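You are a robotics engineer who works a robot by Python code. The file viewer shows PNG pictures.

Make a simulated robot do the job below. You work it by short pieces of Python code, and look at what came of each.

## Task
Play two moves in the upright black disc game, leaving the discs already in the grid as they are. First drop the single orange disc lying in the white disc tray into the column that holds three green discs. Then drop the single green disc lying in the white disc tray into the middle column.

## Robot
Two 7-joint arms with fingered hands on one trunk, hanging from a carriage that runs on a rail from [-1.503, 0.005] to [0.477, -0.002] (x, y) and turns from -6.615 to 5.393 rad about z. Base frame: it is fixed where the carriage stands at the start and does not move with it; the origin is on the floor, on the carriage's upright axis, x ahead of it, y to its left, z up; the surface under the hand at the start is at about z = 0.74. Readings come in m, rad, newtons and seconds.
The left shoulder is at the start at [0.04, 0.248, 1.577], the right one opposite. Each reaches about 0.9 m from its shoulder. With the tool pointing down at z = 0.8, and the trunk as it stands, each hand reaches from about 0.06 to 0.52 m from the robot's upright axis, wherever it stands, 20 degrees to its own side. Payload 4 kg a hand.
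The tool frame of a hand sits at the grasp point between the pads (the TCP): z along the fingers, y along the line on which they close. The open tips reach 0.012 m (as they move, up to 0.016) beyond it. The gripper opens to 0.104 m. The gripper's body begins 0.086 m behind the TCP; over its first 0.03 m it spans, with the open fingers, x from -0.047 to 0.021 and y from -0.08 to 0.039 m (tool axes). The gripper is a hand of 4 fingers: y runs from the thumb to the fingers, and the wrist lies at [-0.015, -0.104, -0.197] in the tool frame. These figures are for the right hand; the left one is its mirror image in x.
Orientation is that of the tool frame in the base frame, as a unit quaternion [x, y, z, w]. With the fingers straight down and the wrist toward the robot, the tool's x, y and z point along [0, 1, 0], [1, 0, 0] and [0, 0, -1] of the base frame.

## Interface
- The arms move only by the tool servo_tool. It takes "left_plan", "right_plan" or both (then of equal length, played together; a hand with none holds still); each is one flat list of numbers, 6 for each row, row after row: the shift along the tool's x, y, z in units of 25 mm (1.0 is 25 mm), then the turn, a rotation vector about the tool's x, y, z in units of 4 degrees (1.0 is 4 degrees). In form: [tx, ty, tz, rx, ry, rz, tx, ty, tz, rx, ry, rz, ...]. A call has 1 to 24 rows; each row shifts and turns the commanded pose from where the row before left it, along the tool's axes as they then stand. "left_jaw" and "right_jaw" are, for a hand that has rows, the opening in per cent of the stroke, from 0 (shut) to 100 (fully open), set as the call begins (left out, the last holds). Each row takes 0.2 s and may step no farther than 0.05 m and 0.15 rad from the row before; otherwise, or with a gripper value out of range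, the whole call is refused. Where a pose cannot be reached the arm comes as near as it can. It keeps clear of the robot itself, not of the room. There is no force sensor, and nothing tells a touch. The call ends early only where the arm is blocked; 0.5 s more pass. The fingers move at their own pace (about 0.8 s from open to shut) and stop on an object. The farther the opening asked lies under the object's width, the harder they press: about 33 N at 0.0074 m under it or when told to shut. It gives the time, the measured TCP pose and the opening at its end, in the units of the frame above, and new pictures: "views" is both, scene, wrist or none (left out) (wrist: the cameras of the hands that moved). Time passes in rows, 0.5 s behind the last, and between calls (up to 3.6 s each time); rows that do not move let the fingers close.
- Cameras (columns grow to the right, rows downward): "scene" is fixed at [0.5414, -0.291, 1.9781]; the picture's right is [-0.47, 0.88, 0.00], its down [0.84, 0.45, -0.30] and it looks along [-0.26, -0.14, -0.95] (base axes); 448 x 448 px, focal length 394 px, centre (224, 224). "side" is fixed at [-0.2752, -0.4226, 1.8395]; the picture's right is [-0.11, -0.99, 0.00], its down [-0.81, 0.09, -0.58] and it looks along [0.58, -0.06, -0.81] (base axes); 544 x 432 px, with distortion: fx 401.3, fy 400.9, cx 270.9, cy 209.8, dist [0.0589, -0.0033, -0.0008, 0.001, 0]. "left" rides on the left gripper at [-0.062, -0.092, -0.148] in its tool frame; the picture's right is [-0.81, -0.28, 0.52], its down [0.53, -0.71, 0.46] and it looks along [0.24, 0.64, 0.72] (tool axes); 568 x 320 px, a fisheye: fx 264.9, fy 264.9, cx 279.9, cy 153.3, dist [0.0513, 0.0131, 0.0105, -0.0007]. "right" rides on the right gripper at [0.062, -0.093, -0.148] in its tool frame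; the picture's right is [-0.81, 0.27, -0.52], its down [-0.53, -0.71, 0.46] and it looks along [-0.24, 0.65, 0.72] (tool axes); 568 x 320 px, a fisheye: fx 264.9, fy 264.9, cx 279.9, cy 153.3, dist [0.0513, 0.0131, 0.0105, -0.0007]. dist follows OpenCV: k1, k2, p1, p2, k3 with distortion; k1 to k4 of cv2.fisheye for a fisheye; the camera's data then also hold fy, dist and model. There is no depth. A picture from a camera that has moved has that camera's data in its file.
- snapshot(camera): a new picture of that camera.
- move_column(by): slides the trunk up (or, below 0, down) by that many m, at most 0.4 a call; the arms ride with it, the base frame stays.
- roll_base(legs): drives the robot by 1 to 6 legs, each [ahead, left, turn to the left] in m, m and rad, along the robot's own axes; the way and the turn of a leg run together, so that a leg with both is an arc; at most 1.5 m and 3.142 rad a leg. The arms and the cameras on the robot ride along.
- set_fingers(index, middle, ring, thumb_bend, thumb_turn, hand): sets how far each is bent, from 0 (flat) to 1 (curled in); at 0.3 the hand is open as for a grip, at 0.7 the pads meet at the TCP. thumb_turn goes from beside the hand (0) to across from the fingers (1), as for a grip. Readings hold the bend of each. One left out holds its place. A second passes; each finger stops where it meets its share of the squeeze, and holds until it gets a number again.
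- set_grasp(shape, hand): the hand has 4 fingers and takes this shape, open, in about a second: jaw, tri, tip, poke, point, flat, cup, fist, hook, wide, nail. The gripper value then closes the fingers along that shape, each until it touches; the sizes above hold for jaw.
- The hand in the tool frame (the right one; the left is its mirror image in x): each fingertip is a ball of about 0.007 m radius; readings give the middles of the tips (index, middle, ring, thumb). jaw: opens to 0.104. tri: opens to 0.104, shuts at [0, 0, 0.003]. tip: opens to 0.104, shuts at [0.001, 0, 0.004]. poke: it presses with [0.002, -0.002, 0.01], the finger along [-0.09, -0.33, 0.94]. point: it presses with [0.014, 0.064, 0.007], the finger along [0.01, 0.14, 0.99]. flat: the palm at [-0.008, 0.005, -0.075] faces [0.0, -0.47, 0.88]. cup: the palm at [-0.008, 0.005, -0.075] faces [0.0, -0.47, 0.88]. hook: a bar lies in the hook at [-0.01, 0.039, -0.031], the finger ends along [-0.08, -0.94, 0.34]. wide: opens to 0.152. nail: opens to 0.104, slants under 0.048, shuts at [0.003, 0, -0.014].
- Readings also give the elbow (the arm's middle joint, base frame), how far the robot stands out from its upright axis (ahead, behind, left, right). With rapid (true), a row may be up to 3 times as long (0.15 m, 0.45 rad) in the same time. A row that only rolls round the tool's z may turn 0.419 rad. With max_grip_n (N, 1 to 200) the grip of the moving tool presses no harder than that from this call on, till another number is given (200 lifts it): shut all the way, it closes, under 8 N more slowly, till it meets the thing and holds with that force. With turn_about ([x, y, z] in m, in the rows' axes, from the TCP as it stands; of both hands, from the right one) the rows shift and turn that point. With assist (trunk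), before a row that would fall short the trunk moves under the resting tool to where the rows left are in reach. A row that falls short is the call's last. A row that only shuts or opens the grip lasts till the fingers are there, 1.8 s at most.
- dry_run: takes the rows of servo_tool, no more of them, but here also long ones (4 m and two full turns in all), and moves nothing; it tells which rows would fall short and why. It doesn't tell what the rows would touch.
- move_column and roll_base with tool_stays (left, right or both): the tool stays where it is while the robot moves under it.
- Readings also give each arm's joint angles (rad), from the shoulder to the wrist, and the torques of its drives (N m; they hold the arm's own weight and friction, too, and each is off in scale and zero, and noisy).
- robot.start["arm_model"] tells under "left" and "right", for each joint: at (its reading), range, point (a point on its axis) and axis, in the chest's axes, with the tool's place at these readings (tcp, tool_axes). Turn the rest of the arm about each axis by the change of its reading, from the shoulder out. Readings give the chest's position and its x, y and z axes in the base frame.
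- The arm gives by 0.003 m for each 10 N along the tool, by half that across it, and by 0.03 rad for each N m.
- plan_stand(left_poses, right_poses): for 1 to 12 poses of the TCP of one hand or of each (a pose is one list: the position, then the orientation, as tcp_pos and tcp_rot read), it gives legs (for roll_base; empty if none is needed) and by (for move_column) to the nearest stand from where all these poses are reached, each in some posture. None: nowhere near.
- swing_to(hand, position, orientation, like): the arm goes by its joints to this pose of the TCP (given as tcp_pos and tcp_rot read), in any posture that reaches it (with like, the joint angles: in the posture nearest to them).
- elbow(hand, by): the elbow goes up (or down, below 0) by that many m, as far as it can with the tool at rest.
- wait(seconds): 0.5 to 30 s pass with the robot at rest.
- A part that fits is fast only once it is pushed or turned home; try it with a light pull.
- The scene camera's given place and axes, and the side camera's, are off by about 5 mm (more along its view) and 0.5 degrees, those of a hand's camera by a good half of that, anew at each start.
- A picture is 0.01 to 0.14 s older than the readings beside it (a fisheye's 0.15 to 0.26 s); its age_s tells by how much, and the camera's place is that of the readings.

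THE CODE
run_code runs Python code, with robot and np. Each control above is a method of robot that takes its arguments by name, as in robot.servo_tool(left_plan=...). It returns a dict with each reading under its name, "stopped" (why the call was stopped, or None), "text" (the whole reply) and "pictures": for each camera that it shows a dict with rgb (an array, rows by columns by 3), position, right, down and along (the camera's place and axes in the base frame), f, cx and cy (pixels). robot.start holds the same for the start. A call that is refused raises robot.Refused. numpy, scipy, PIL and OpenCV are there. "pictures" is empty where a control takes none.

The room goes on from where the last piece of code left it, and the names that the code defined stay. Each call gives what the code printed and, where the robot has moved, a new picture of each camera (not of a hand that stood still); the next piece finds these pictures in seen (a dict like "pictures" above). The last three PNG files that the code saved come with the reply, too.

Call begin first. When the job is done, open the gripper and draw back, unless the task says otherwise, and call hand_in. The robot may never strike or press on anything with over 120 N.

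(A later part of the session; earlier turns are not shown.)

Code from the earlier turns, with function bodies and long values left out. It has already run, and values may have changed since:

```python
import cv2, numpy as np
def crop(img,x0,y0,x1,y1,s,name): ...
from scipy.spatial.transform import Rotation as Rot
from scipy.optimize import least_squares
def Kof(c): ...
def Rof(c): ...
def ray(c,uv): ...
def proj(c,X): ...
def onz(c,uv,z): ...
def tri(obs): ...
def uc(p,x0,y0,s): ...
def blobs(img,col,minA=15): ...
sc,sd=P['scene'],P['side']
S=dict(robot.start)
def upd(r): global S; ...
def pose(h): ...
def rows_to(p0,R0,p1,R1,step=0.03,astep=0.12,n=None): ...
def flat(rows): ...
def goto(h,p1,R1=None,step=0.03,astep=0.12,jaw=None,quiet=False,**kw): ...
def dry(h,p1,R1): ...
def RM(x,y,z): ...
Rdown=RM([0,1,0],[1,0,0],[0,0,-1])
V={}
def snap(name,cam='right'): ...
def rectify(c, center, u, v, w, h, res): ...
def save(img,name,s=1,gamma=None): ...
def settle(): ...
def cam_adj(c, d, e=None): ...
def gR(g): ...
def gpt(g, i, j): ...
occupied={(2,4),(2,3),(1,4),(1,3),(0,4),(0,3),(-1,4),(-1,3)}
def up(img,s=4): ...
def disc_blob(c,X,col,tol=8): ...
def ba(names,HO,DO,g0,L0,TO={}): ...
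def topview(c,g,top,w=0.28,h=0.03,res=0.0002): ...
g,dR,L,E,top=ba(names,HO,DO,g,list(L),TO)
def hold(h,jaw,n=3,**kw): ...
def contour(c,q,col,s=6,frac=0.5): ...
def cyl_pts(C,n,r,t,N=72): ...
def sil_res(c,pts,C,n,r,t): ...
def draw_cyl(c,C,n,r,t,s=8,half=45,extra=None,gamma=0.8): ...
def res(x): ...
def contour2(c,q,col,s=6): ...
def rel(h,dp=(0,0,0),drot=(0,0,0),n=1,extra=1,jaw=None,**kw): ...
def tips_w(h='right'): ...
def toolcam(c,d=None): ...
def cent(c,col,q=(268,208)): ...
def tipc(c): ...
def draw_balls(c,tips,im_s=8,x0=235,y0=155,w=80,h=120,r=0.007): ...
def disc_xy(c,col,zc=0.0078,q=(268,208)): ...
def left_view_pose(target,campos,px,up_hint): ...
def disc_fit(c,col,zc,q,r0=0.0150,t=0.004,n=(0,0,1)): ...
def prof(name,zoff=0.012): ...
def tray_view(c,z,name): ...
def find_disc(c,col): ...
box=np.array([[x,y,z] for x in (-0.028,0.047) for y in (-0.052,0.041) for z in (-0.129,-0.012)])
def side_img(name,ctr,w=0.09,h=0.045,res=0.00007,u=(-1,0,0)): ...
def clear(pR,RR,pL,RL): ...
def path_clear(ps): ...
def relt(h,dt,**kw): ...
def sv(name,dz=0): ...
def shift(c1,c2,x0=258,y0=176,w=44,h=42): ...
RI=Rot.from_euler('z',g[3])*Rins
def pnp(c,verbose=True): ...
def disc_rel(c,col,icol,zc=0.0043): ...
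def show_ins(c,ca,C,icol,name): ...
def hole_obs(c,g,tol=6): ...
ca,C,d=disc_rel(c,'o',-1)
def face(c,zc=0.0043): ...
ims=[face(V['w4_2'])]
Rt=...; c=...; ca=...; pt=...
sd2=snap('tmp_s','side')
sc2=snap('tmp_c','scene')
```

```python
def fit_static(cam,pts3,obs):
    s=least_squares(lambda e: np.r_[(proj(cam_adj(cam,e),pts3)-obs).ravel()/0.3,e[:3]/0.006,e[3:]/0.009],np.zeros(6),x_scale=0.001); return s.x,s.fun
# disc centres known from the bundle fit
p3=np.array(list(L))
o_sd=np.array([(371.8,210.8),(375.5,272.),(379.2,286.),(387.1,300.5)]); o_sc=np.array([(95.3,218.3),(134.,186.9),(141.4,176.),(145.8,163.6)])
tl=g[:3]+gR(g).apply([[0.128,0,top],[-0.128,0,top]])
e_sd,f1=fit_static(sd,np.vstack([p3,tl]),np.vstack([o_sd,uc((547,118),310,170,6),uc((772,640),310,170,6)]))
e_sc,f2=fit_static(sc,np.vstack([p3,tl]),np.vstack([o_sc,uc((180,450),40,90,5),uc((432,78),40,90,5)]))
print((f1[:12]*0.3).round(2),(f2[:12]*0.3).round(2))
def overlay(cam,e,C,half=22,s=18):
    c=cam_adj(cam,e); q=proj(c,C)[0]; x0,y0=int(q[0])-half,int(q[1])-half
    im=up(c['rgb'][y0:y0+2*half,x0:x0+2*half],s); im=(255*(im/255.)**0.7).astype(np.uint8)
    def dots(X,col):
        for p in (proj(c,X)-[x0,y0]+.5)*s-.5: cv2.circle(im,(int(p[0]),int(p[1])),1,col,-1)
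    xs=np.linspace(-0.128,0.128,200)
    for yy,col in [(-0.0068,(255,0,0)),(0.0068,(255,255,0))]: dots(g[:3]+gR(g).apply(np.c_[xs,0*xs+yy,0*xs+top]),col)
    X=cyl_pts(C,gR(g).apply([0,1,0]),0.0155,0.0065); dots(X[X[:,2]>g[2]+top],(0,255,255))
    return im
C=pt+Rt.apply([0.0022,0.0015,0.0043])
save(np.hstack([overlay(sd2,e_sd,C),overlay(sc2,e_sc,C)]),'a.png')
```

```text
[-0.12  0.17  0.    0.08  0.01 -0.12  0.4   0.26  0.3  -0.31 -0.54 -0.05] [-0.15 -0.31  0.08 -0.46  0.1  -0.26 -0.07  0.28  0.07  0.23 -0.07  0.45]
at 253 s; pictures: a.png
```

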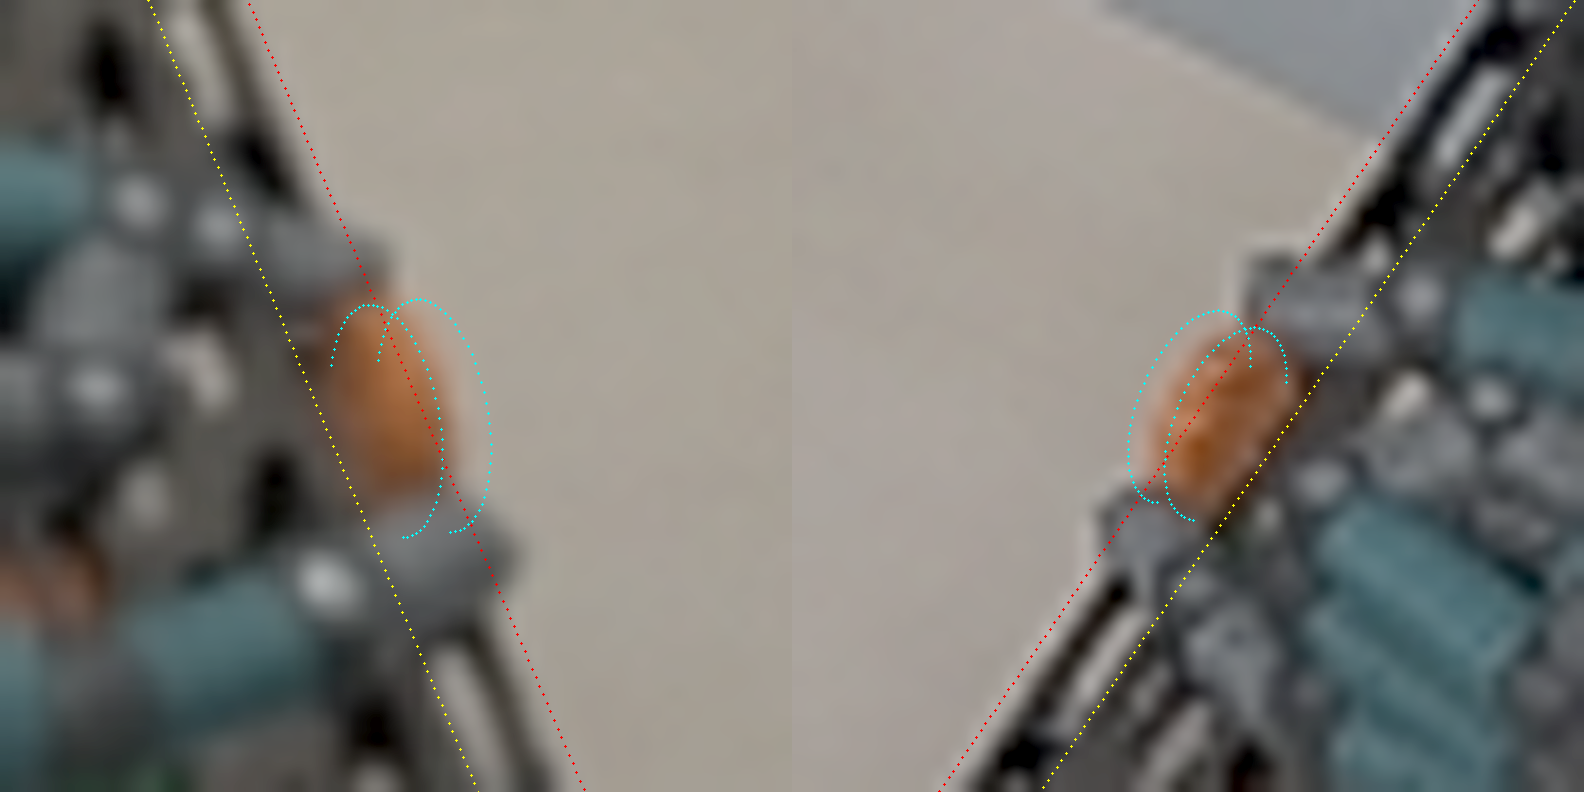

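```python
hold('right',0,n=3,max_grip_n=3); c=snap('w6'); print(shift(V['w5_2'],c,270,182,26,30),S['right_finger_gap'])
hold('right',38,n=5); upd(robot.wait(seconds=1)); c=snap('w7')
ca=cam_adj(c,dR)
save(rectify(ca,g[:3]+[0,0,-0.055],[-1,0,0],[0,0,-1],0.30,0.26,0.0003),'a.png',1,0.8)
```

```text
[0.09 0.93] 0.0264
at 257 s; pictures: scene, right, side, a.png
```

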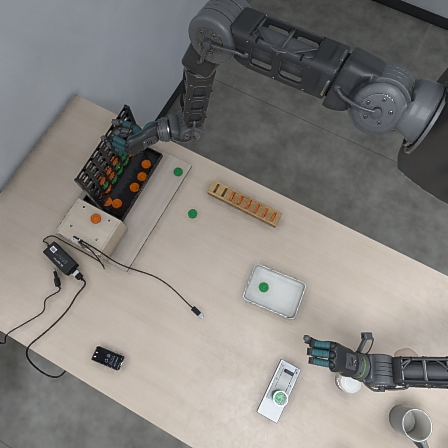

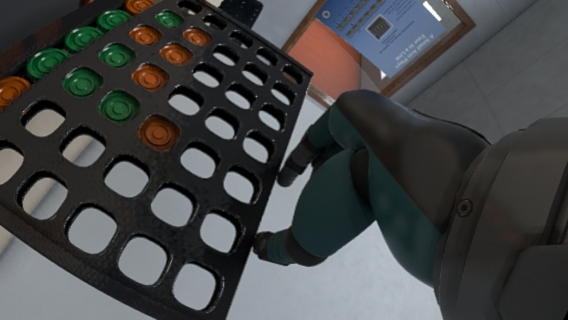

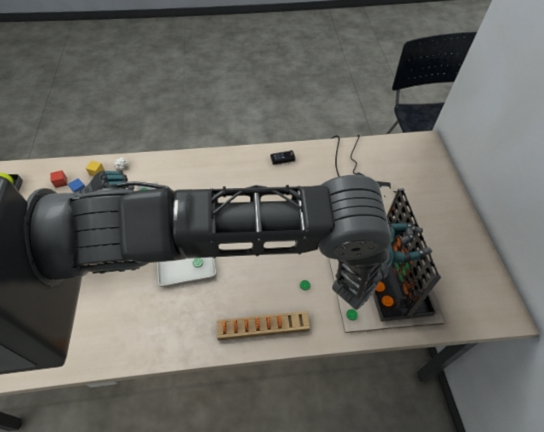

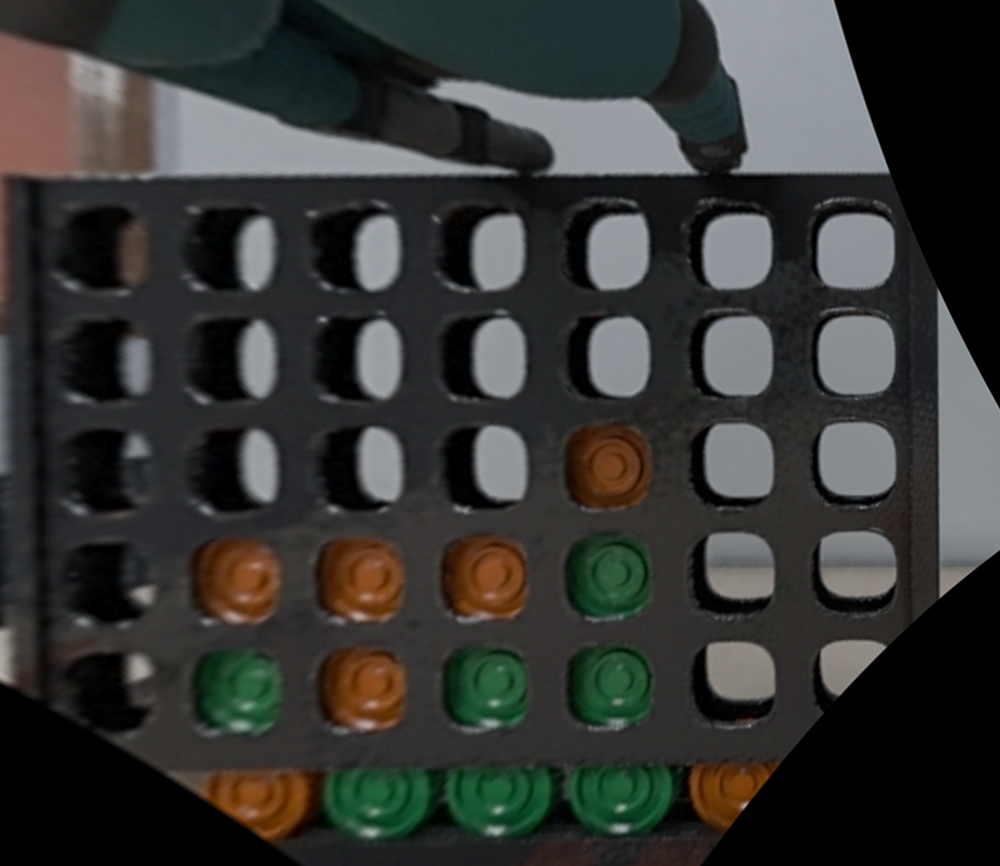

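```python
occupied.add((-1,2))
rel('right',(0,0,0.035),n=3)
goto('right',[0.22,-0.72,1.06],RI,step=0.02)
goto('right',[0.30,-0.45,1.0],Rot.from_euler('x',-30,degrees=True)*Rdown)
hold('right',42,n=3,max_grip_n=20)
goto('right',[0.33,-0.31,0.81],Rdown); settle(); c=snap('x0')
print(find_disc(c,'g')); tray_view(c,0.7505,'a.png')
```

```text
at [ 0.1859 -0.8424  1.0446] moved [ 0.9  0.9 33.9] gap 0.0392 tips [0.0001, 0.0272, 0.004] [0.0008, -0.0275, 0.0027] tq [1.63, 18.7, 2.28, -1.99, -0.02, -1.05, 0.13]
right at [ 0.2184 -0.7229  1.0609] err [-0.0016 -0.0029  0.0009] rot err deg [-0.17  0.06  0.14] gap 0.0392
right at [ 0.3006 -0.4501  0.9991] err [ 0.0006 -0.0001 -0.0009] rot err deg [-0.33  0.29 -0.16] gap 0.0392
right at [ 0.3305 -0.3069  0.8114] err [0.0005 0.0031 0.0014] rot err deg [ 0.08 -0.24 -0.16] gap 0.0425
[(array([ 0.3272, -0.2729,  0.7475]), array([204.2, 211.2]))]
at 265 s; pictures: scene, right, side, a.png
```

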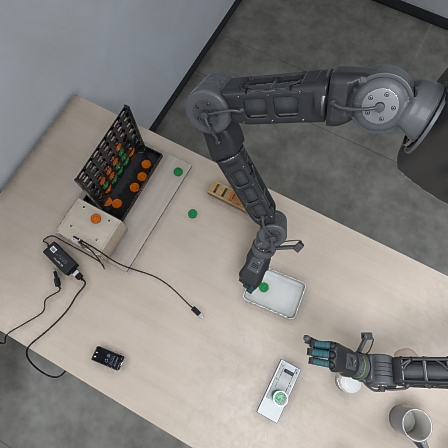

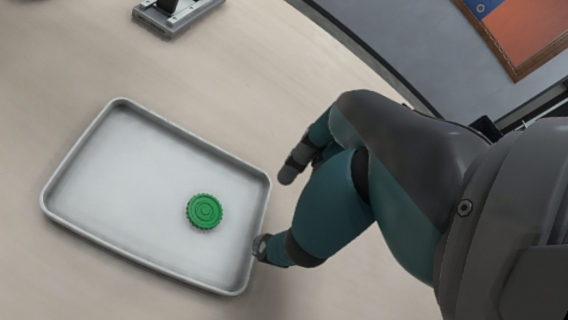

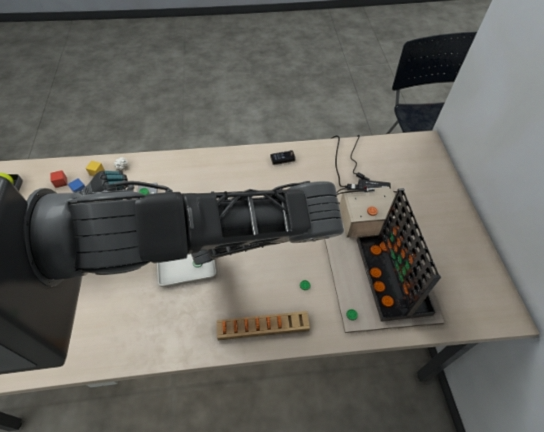

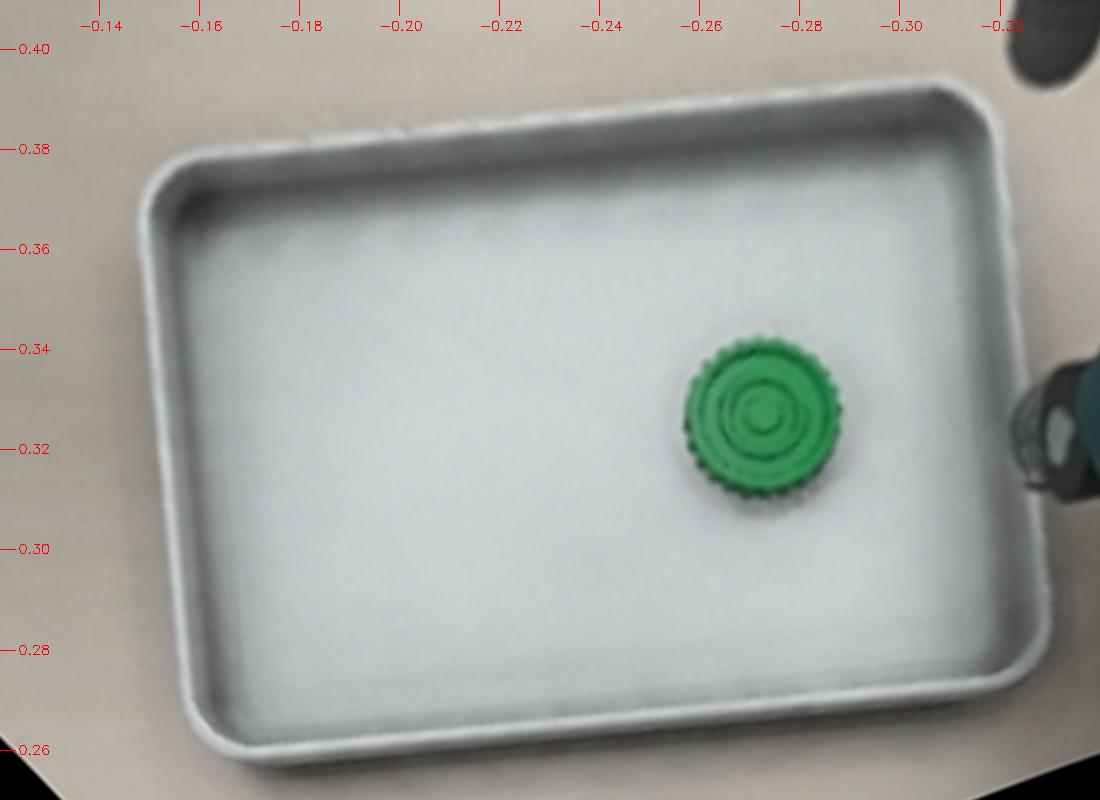

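```python
COL='g'; q=(268,208)
goto('right',[0.3272,-0.2728,0.785],Rdown)
goto('right',[0.3272,-0.2728,0.7605],Rdown,step=0.008); settle(); c=snap('x1')
zc=pose('right')[0][2]-0.7473; xg,fr=disc_fit(c,'g',zc,q); print(zc,xg,fr)
relt('right',(xg[0]+0.0005,xg[1]-0.0005,zc-0.0095),n=2); settle(); c=snap('x2'); print(disc_fit(c,'g',0.0092,q))
r=hold('right',0,n=8,max_grip_n=2); print(S['right_finger_gap'],S['right_fingertips'],S['right_joint torques'],pose('right')[0])
settle(); c=snap('x3'); print(disc_fit(c,'g',0.009,q))
save(draw_balls(toolcam(c),np.array(S['right_fingertips'])[[0,3]],x0=215,y0=150,w=110,h=130,im_s=6),'a.png')
```

```text
right at [ 0.3266 -0.2724  0.7859] err [-0.0006  0.0004  0.0009] rot err deg [ 0.   -0.32 -0.16] gap 0.0425
right at [ 0.3286 -0.2735  0.7592] err [ 0.0014 -0.0007 -0.0013] rot err deg [0.4  0.4  0.24] gap 0.0425
0.01200000000000001 [ 0.0017 -0.0005  0.0148] 0.9190751445086706
at [ 0.3266 -0.2703  0.7575] moved [-2.   3.5 -1.8] gap 0.0425 tips [0.0004, 0.0285, 0.004] [-0.0001, -0.0295, 0.0031] tq [10.76, 8.09, 3.46, 4.09, -0.36, -0.21, 0.13]
(array([0.0003, 0.    , 0.0146]), np.float64(0.9310344827586207))
0.024 [[0.0001, 0.0161, 0.0042], [-0.0091, -0.0035, -0.051], [-0.0252, -0.0075, -0.0591], [0.0009, -0.0186, 0.0019]] [9.92, 8.53, 3.09, 3.54, -0.18, -0.11, 0.11] [ 0.327  -0.2704  0.7585]
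(array([-0.0006, -0.0033,  0.0144]), np.float64(0.6560509554140127))
at 272 s; pictures: scene, right, side, a.png
```

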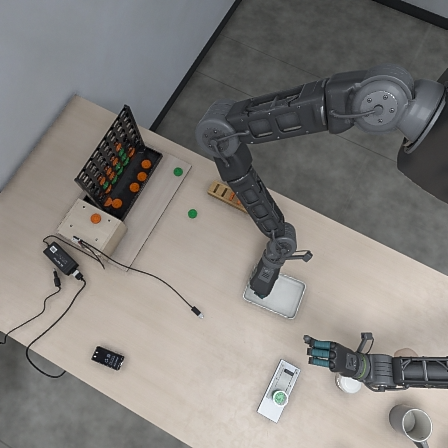

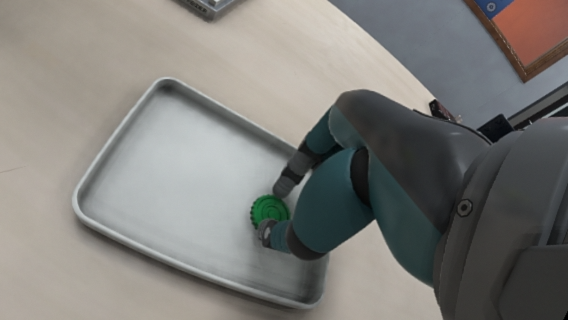

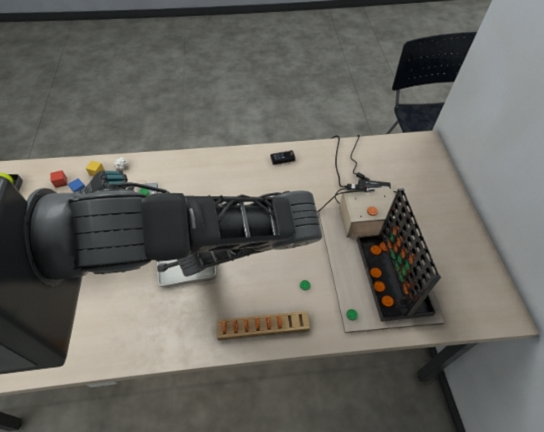

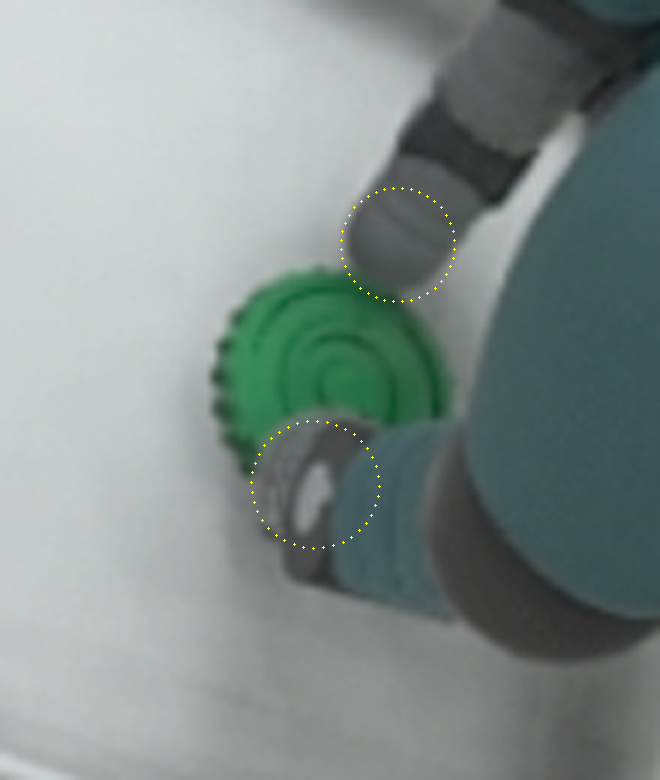

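```python
rel('right',(0,0.02,0),n=6); settle(); c=snap('x4'); xg,fr=disc_fit(c,'g',0.009,q); print(xg,fr)
if np.hypot(xg[0],xg[1])<0.007:
    rel('right',(0,0.038,0),n=10); settle(); c=snap('x5'); print(disc_fit(c,'g',0.009,q))
    hold('right',42,n=4,max_grip_n=20)
    rel('right',(0,-0.03,0.05),n=4); settle(); c=snap('x6'); print(find_disc(c,'g')); tray_view(c,0.7505,'a.png')
```

```text
at [ 0.3271 -0.2511  0.758 ] moved [ 0.1 19.3 -0.5] gap 0.0216 tips [0.0001, 0.0161, 0.0042] [-0.0012, -0.0179, 0.0019] tq [9.38, 6.98, 2.9, 3.68, -0.17, 0.01, 0.14]
[-0.0017 -0.0041  0.0145] 0.6410256410256411
at [ 0.3277 -0.2141  0.7587] moved [ 0.7 36.9  0.7] gap 0.021 tips [0.0001, 0.0161, 0.0042] [-0.0012, -0.0179, 0.0019] tq [9.77, 5.73, 3.36, 4.18, -0.17, -0.03, 0.17]
(array([-0.0018, -0.0041,  0.0145]), np.float64(0.6369426751592356))
at [ 0.3263 -0.2436  0.8064] moved [ -0.2 -29.9  49. ] gap 0.0444 tips [-0.0001, 0.0288, 0.0038] [0.0002, -0.0301, 0.003] tq [11.29, 8.2, 3.79, 4.35, -0.37, -0.06, 0.08]
[(array([ 0.3173, -0.218 ,  0.7475]), array([214.2, 220.1]))]
at 281 s; pictures: scene, right, side, a.png
```

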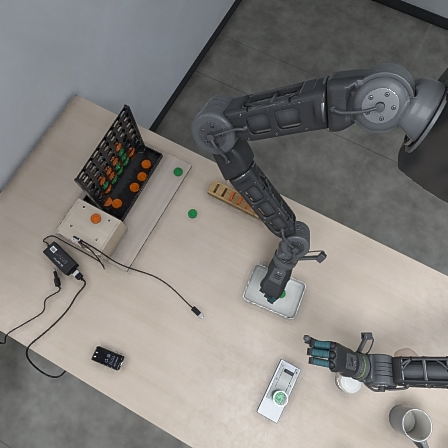

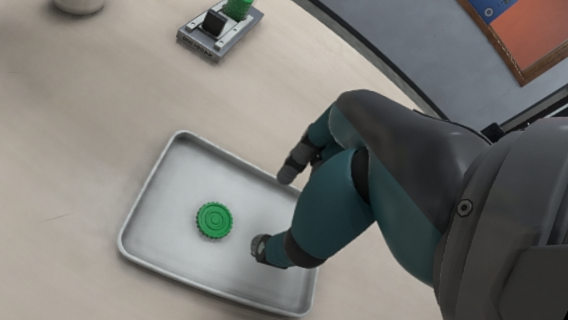

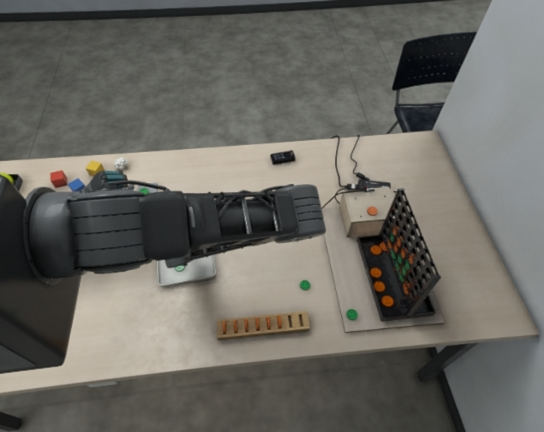

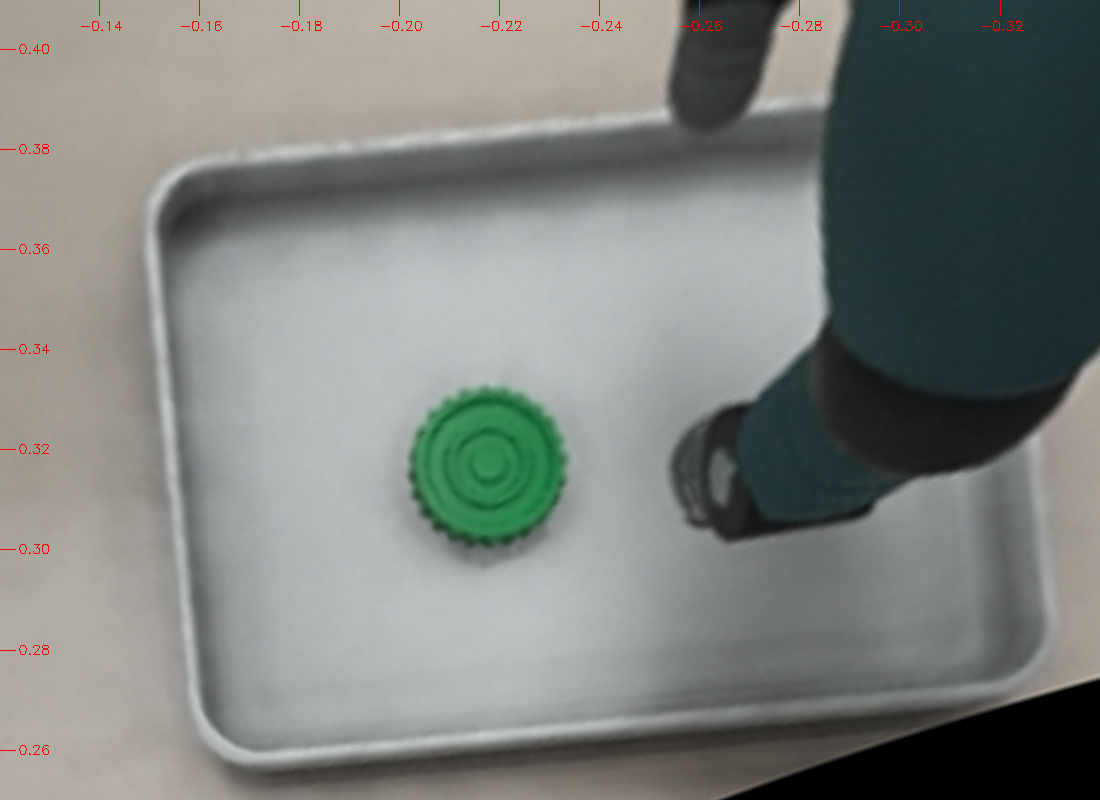

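```python
upd(robot.set_grasp(shape='nail',hand='right')); hold('right',40,n=6)
R58=Rot.from_euler('z',58,degrees=True)*Rdown
tgt=np.array([0.319,-0.2175,0.750])
r=dry('right',[0.319,-0.2175,0.785],R58)
assert 'every row' in r['text']
goto('right',[0.319,-0.2175,0.785],R58,astep=0.08)
cp=tgt+[-0.78*0.185,0.625*0.185,0.075]
pL,RL=left_view_pose(tgt,cp,(500,180),[[0,1,0],[0,0,1]])
print(pL,'wrist',pL+RL.apply([0.015,-0.104,-0.197]),'low',(pL+RL.apply(box))[:,2].min(),[clear(np.r_[tgt[:2],z],R58,pL,RL) for z in (0.738,0.76,0.79,0.83)])
w1=pL+[0.01,0.04,0.06]
print(path_clear([pose('left'),(w1,RL),(pL,RL)]))
r=dry('left',w1,RL); r=dry('left',pL,RL)
```

```text
every row is in reach
right fingertips at the last pose, as now bent (base frame): [[0.333, -0.192, 0.8], [0.325, -0.225, 0.833], [0.337, -0.236, 0.841], [0.304, -0.24, 0.801]]
right at [ 0.3194 -0.2175  0.7873] err [0.0004 0.     0.0023] rot err deg [-0.06 -0.22 -0.16] gap 0.0423
[ 0.3608 -0.1047  0.8398] wrist [ 0.1562 -0.0165  0.855 ] low 0.7965379848226243 [np.float64(0.046), np.float64(0.041), np.float64(0.029), np.float64(0.018)]
0.03
every row is in reach
left fingertips at the last pose, as now bent (base frame): [[0.319, -0.057, 0.924], [0.324, -0.042, 0.926], [0.324, -0.027, 0.929], [0.357, -0.085, 0.922]]
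every row is in reach
left fingertips at the last pose, as now bent (base frame): [[0.309, -0.097, 0.864], [0.314, -0.082, 0.866], [0.314, -0.067, 0.869], [0.347, -0.125, 0.862]]
at 287 s; pictures: scene, right, side
```

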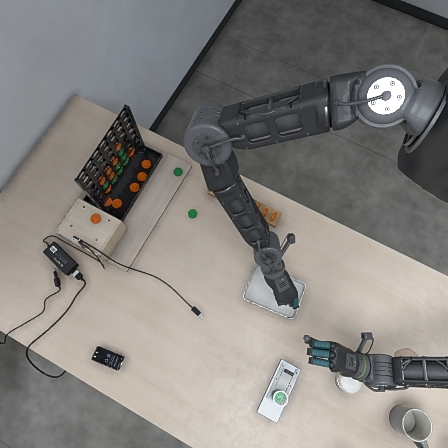

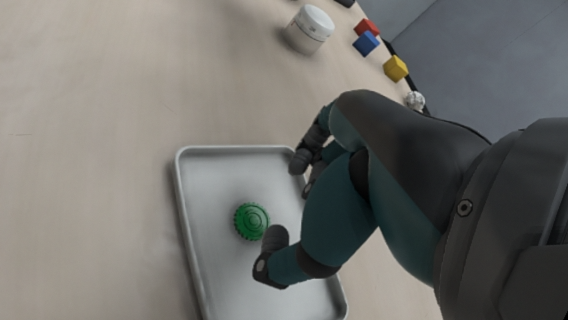

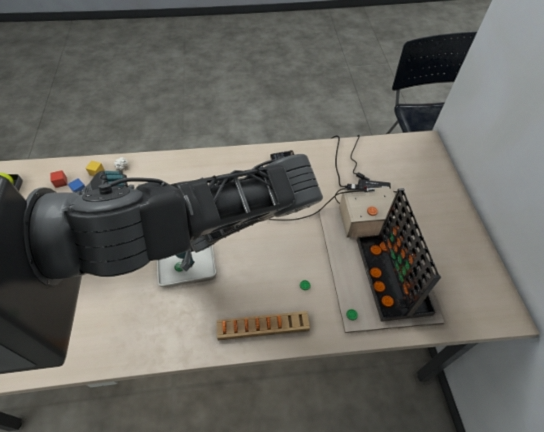

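```python
goto('left',w1,RL,step=0.025,astep=0.08); goto('left',pL,RL,step=0.02)
c=snap('y0'); zc=pose('right')[0][2]-0.7473; b=find_disc(c,'g'); xg,fr=disc_fit(c,'g',zc,b[0][1]); print(xg,fr)
p,R=pose('right'); G=p+R.apply(np.r_[xg[:2],zc]); print(G)
goto('right',np.r_[(G-R58.apply([0.0017,0.0003,0]))[:2],0.7435],R58,step=0.008); settle(); c=snap('y1')
q=(281,205); zc=pose('right')[0][2]-0.7473; print(zc,disc_fit(c,'g',zc,q),S['right_joint torques'],S['right_fingertips'])
U45=tuple(R58.apply([0,-1,0]))
save(sv('s20'),'a.png',1.3,0.7)
```

```text
left at [ 0.3723 -0.0662  0.9012] err [ 0.0015 -0.0015  0.0014] rot err deg [-0.22 -0.21  0.06] gap 0.096
left at [ 0.3615 -0.105   0.8398] err [ 0.0007 -0.0003  0.    ] rot err deg [ 0.15 -0.06 -0.18] gap 0.096
[ 0.0014 -0.0009  0.0146] 0.2236024844720497
[ 0.3178 -0.2171  0.7473]
right at [ 0.3186 -0.2171  0.7416] err [-0.0004  0.0011 -0.0019] rot err deg [-0.16  0.28  0.2 ] gap 0.0423
-0.006199999999999983 (array([0.0008, 0.0009, 0.0148]), np.float64(0.8924731182795699)) [14.46, 7.13, 3.85, 3.27, 0.14, 0.26, 0.12] [[0.0015, 0.0286, -0.0144], [-0.0082, -0.0036, -0.0474], [-0.0249, -0.0072, -0.0549], [0.0015, -0.0279, -0.0148]]
at 293 s; pictures: scene, right, left, side, a.png
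```

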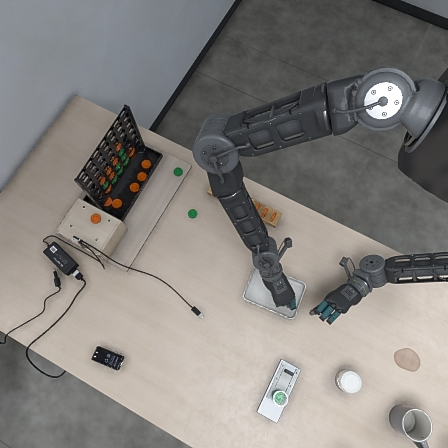

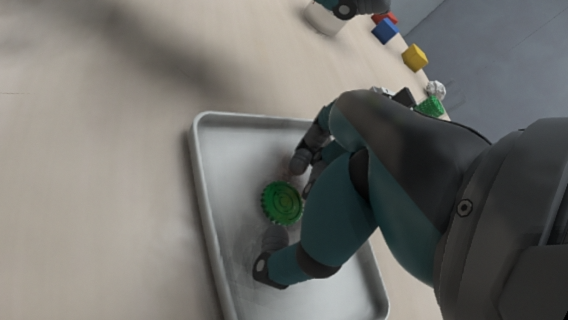

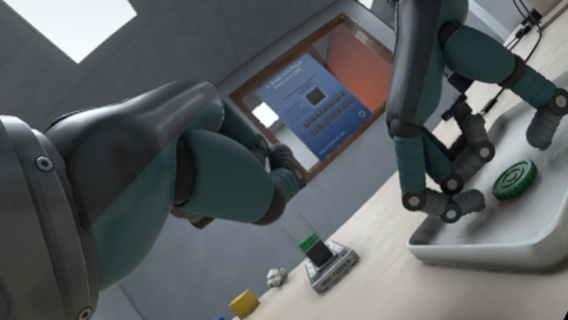

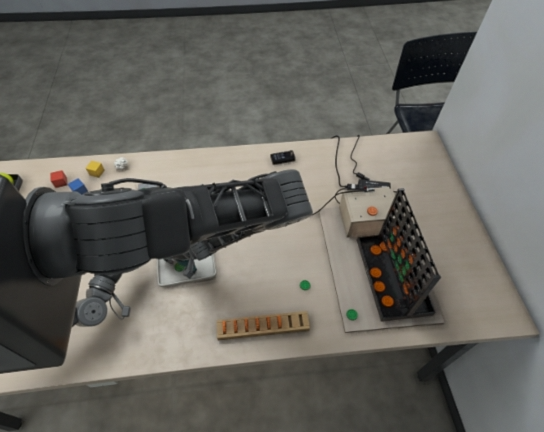

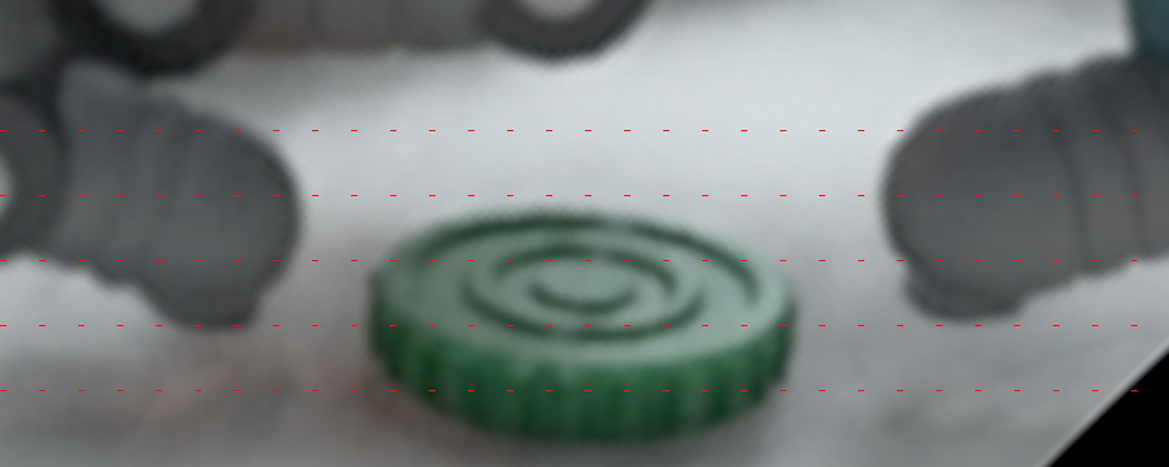

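```python
relt('right',(-0.0013,0.001,0.002)); c=snap('tmp'); print(disc_fit(c,'g',-0.0065,q))
ims=[]
for i in range(4):
    relt('right',(0,0,0.0013)); c=snap('y2_%d'%i); print(disc_fit(c,'g',-0.0095,q)); ims.append(sv('s21_%d'%i))
save(np.hstack([np.vstack(ims[:2]),np.vstack(ims[2:])]),'a.png',1,0.7)
```

```text
at [ 0.3203 -0.2182  0.7398] moved [ 2.7 -0.1 -1.3] gap 0.0423 tips [0.0015, 0.0286, -0.0144] [0.0015, -0.0279, -0.0148] tq [13.48, 6.72, 3.77, 3.15, 0.23, 0.39, 0.16]
(array([0.0011, 0.0006, 0.0149]), np.float64(0.9042553191489362))
at [ 0.32   -0.2186  0.7382] moved [-0.3 -0.4 -1.6] gap 0.0423 tips [0.0015, 0.0286, -0.0144] [0.0015, -0.0279, -0.0148] tq [13.36, 6.27, 4.03, 2.86, 0.09, 0.38, 0.12]
(array([ 0.0032, -0.0015,  0.0146]), np.float64(0.8359788359788359))
at [ 0.3215 -0.2176  0.7375] moved [ 1.5  1.  -0.7] gap 0.0423 tips [0.0015, 0.0286, -0.0144] [0.0015, -0.0279, -0.0148] tq [13.27, 6.43, 4.17, 3.05, 0.03, 0.36, 0.11]
(array([ 0.0029, -0.0009,  0.0147]), np.float64(0.7407407407407407))
at [ 0.3205 -0.2175  0.7375] moved [-1.   0.1  0. ] gap 0.0423 tips [0.0015, 0.0286, -0.0144] [0.0015, -0.0279, -0.0148] tq [13.32, 7.67, 3.33, 3.28, 0.14, 0.25, 0.1]
(array([ 0.0026, -0.    ,  0.0148]), np.float64(0.7407407407407407))
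at [ 0.3207 -0.2171  0.7372] moved [ 0.2  0.4 -0.3] gap 0.0421 tips [0.0015, 0.0286, -0.0144] [0.0015, -0.0279, -0.0148] tq [10.69, 8.0, 3.21, 2.39, 0.01, 0.04, 0.06]
(array([ 0.0026, -0.0007,  0.0148]), np.float64(0.6974358974358974))
at 296 s; pictures: scene, right, side, a.png
```

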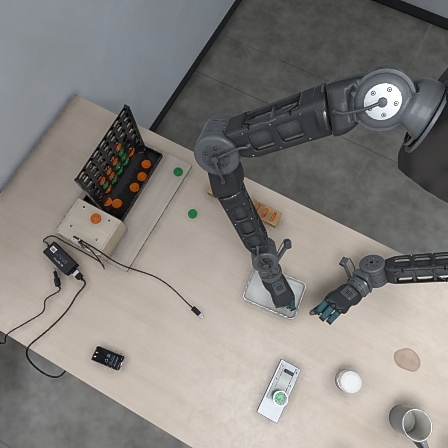

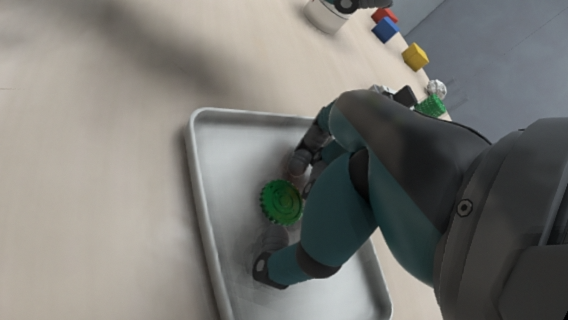

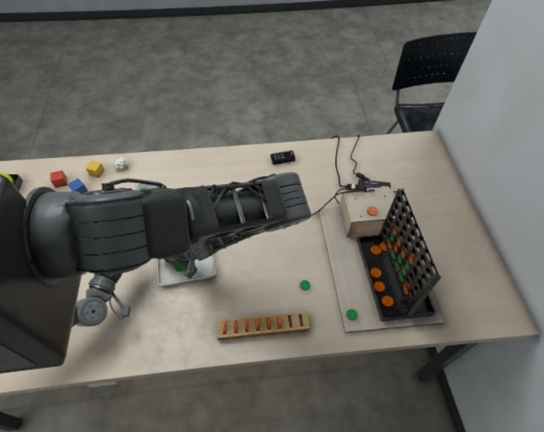

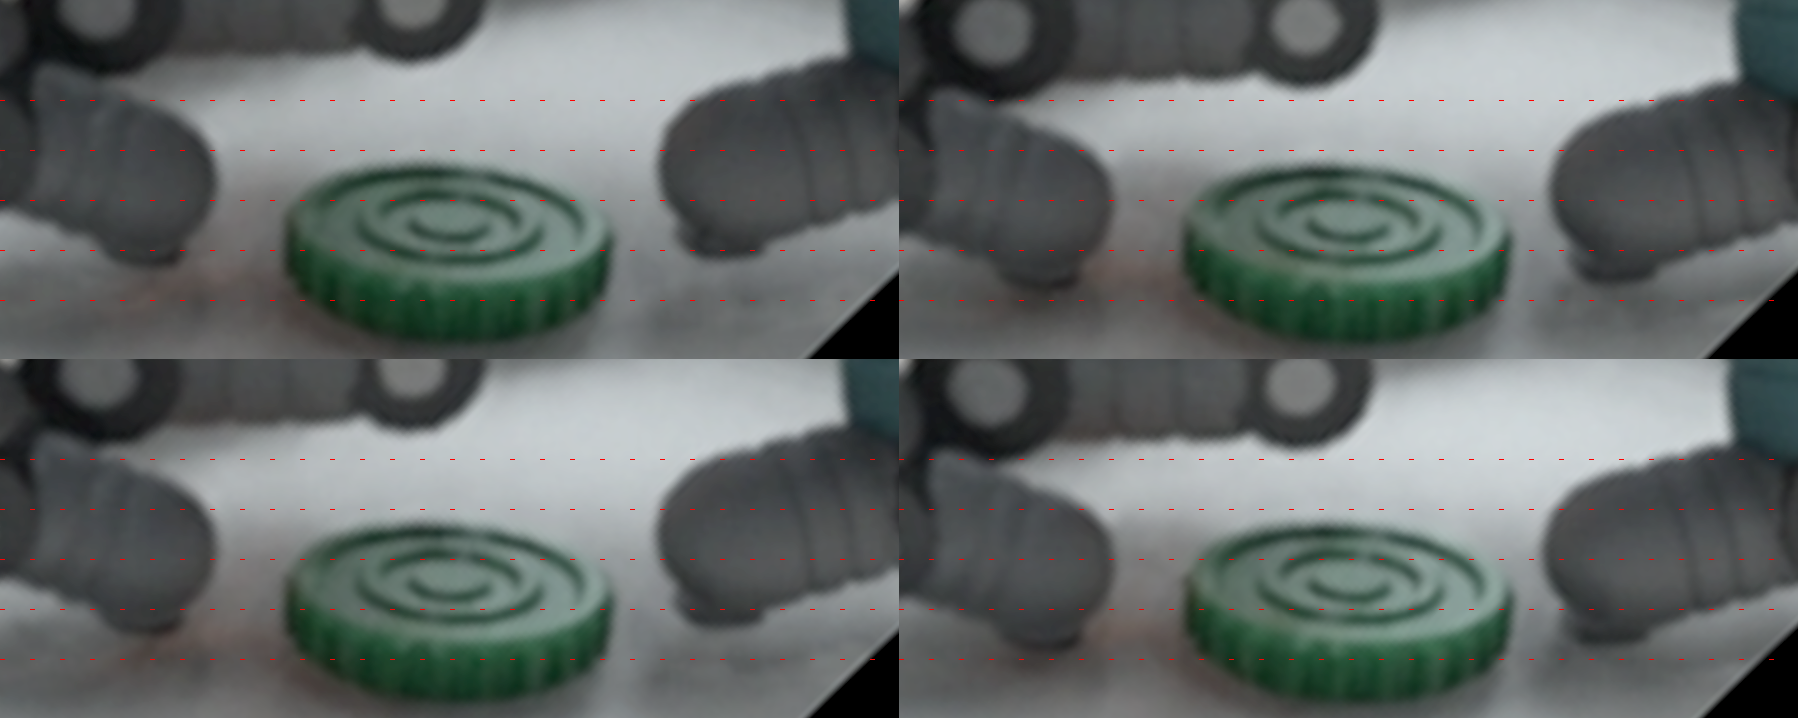

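```python
relt('right',(0,0,0.0012)); a=sv('s22')
r=hold('right',0,n=6,max_grip_n=4); print(S['right_finger_gap'],S['right_fingertips'],S['right_bend'],S['right_joint torques'],pose('right')[0])
b=sv('s23'); c=snap('y3'); print(disc_fit(c,'g',-0.0095,q))
save(np.vstack([a,b]),'a.png',1.3,0.7)
```

```text
at [ 0.3207 -0.2176  0.7377] moved [ 0.  -0.5  0.5] gap 0.0421 tips [0.0005, 0.0281, -0.0141] [0.0016, -0.0298, -0.0151] tq [11.46, 8.13, 1.94, 1.88, 0.18, -0.18, 0.09]
0.0282 [[0.0015, 0.0202, -0.0147], [-0.0093, -0.0038, -0.0547], [-0.0247, -0.006, -0.0608], [0.0019, -0.0219, -0.0151]] [0.71, 0.97, 0.99, 0.5, 1.0] [10.8, 7.09, 2.51, 1.85, 0.1, -0.07, 0.04] [ 0.3204 -0.2178  0.7374]
(array([0.0037, 0.0005, 0.0149]), np.float64(0.6597938144329897))
at 298 s; pictures: scene, right, side, a.png
```

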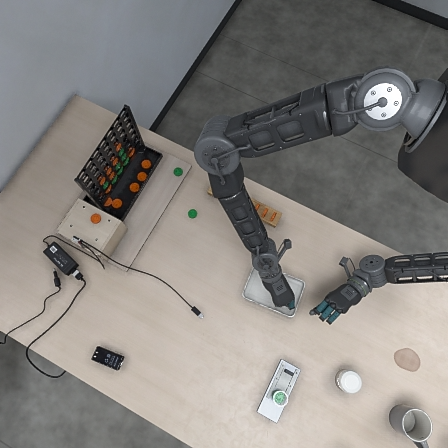

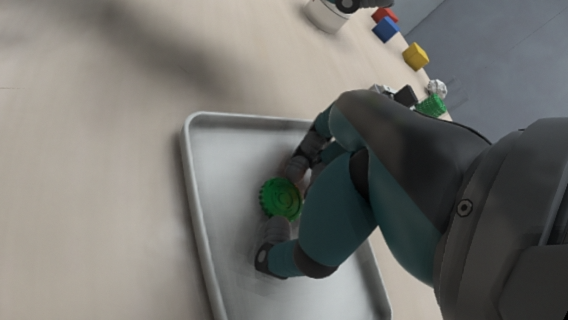

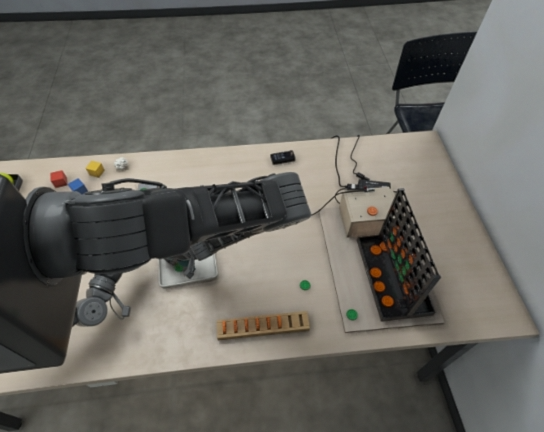

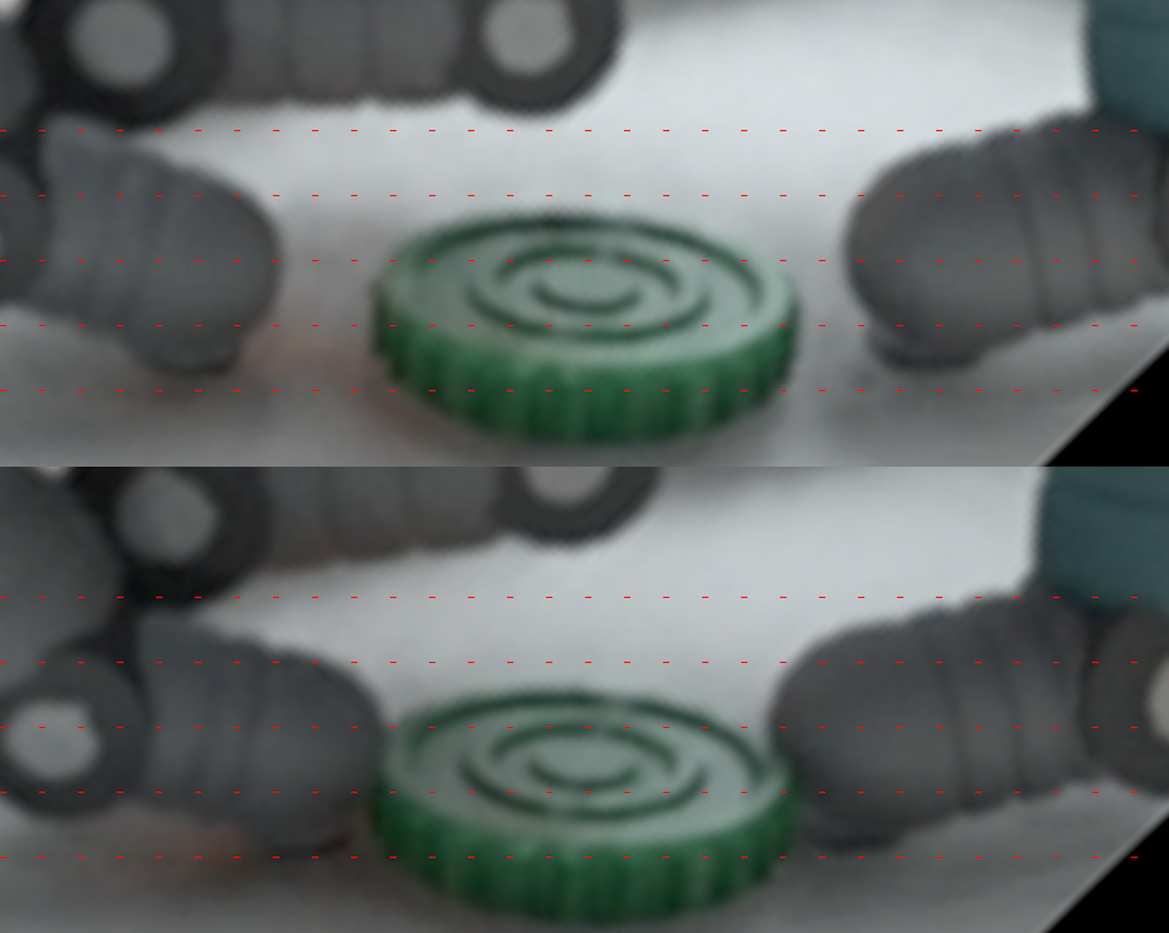

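```python
relt('right',(0,0,-0.0075),extra=0); a=sv('s24'); c=snap('y4'); print(disc_fit(c,'g',-0.0095,q),shift(V['y3'],c))
upd(robot.wait(seconds=3)); b=sv('s25'); c=snap('y5'); print(disc_fit(c,'g',-0.0095,q),S['right_finger_gap'],shift(V['y4'],c))
save(np.vstack([a,b]),'a.png',1.3,0.7)
```

```text
at [ 0.3201 -0.2174  0.742 ] moved [-0.3  0.4  4.6] gap 0.0271 tips [0.0015, 0.0204, -0.0142] [0.0019, -0.0219, -0.0151] tq [14.75, 6.76, 3.62, 3.18, 0.27, 0.29, 0.14]
(array([0.0041, 0.0006, 0.0148]), np.float64(0.6436170212765957)) [-0.25 -0.43]
(array([0.0043, 0.0004, 0.0148]), np.float64(0.6595744680851063)) 0.027 [-0.35  0.01]
at 302 s; pictures: scene, right, side, a.png
```

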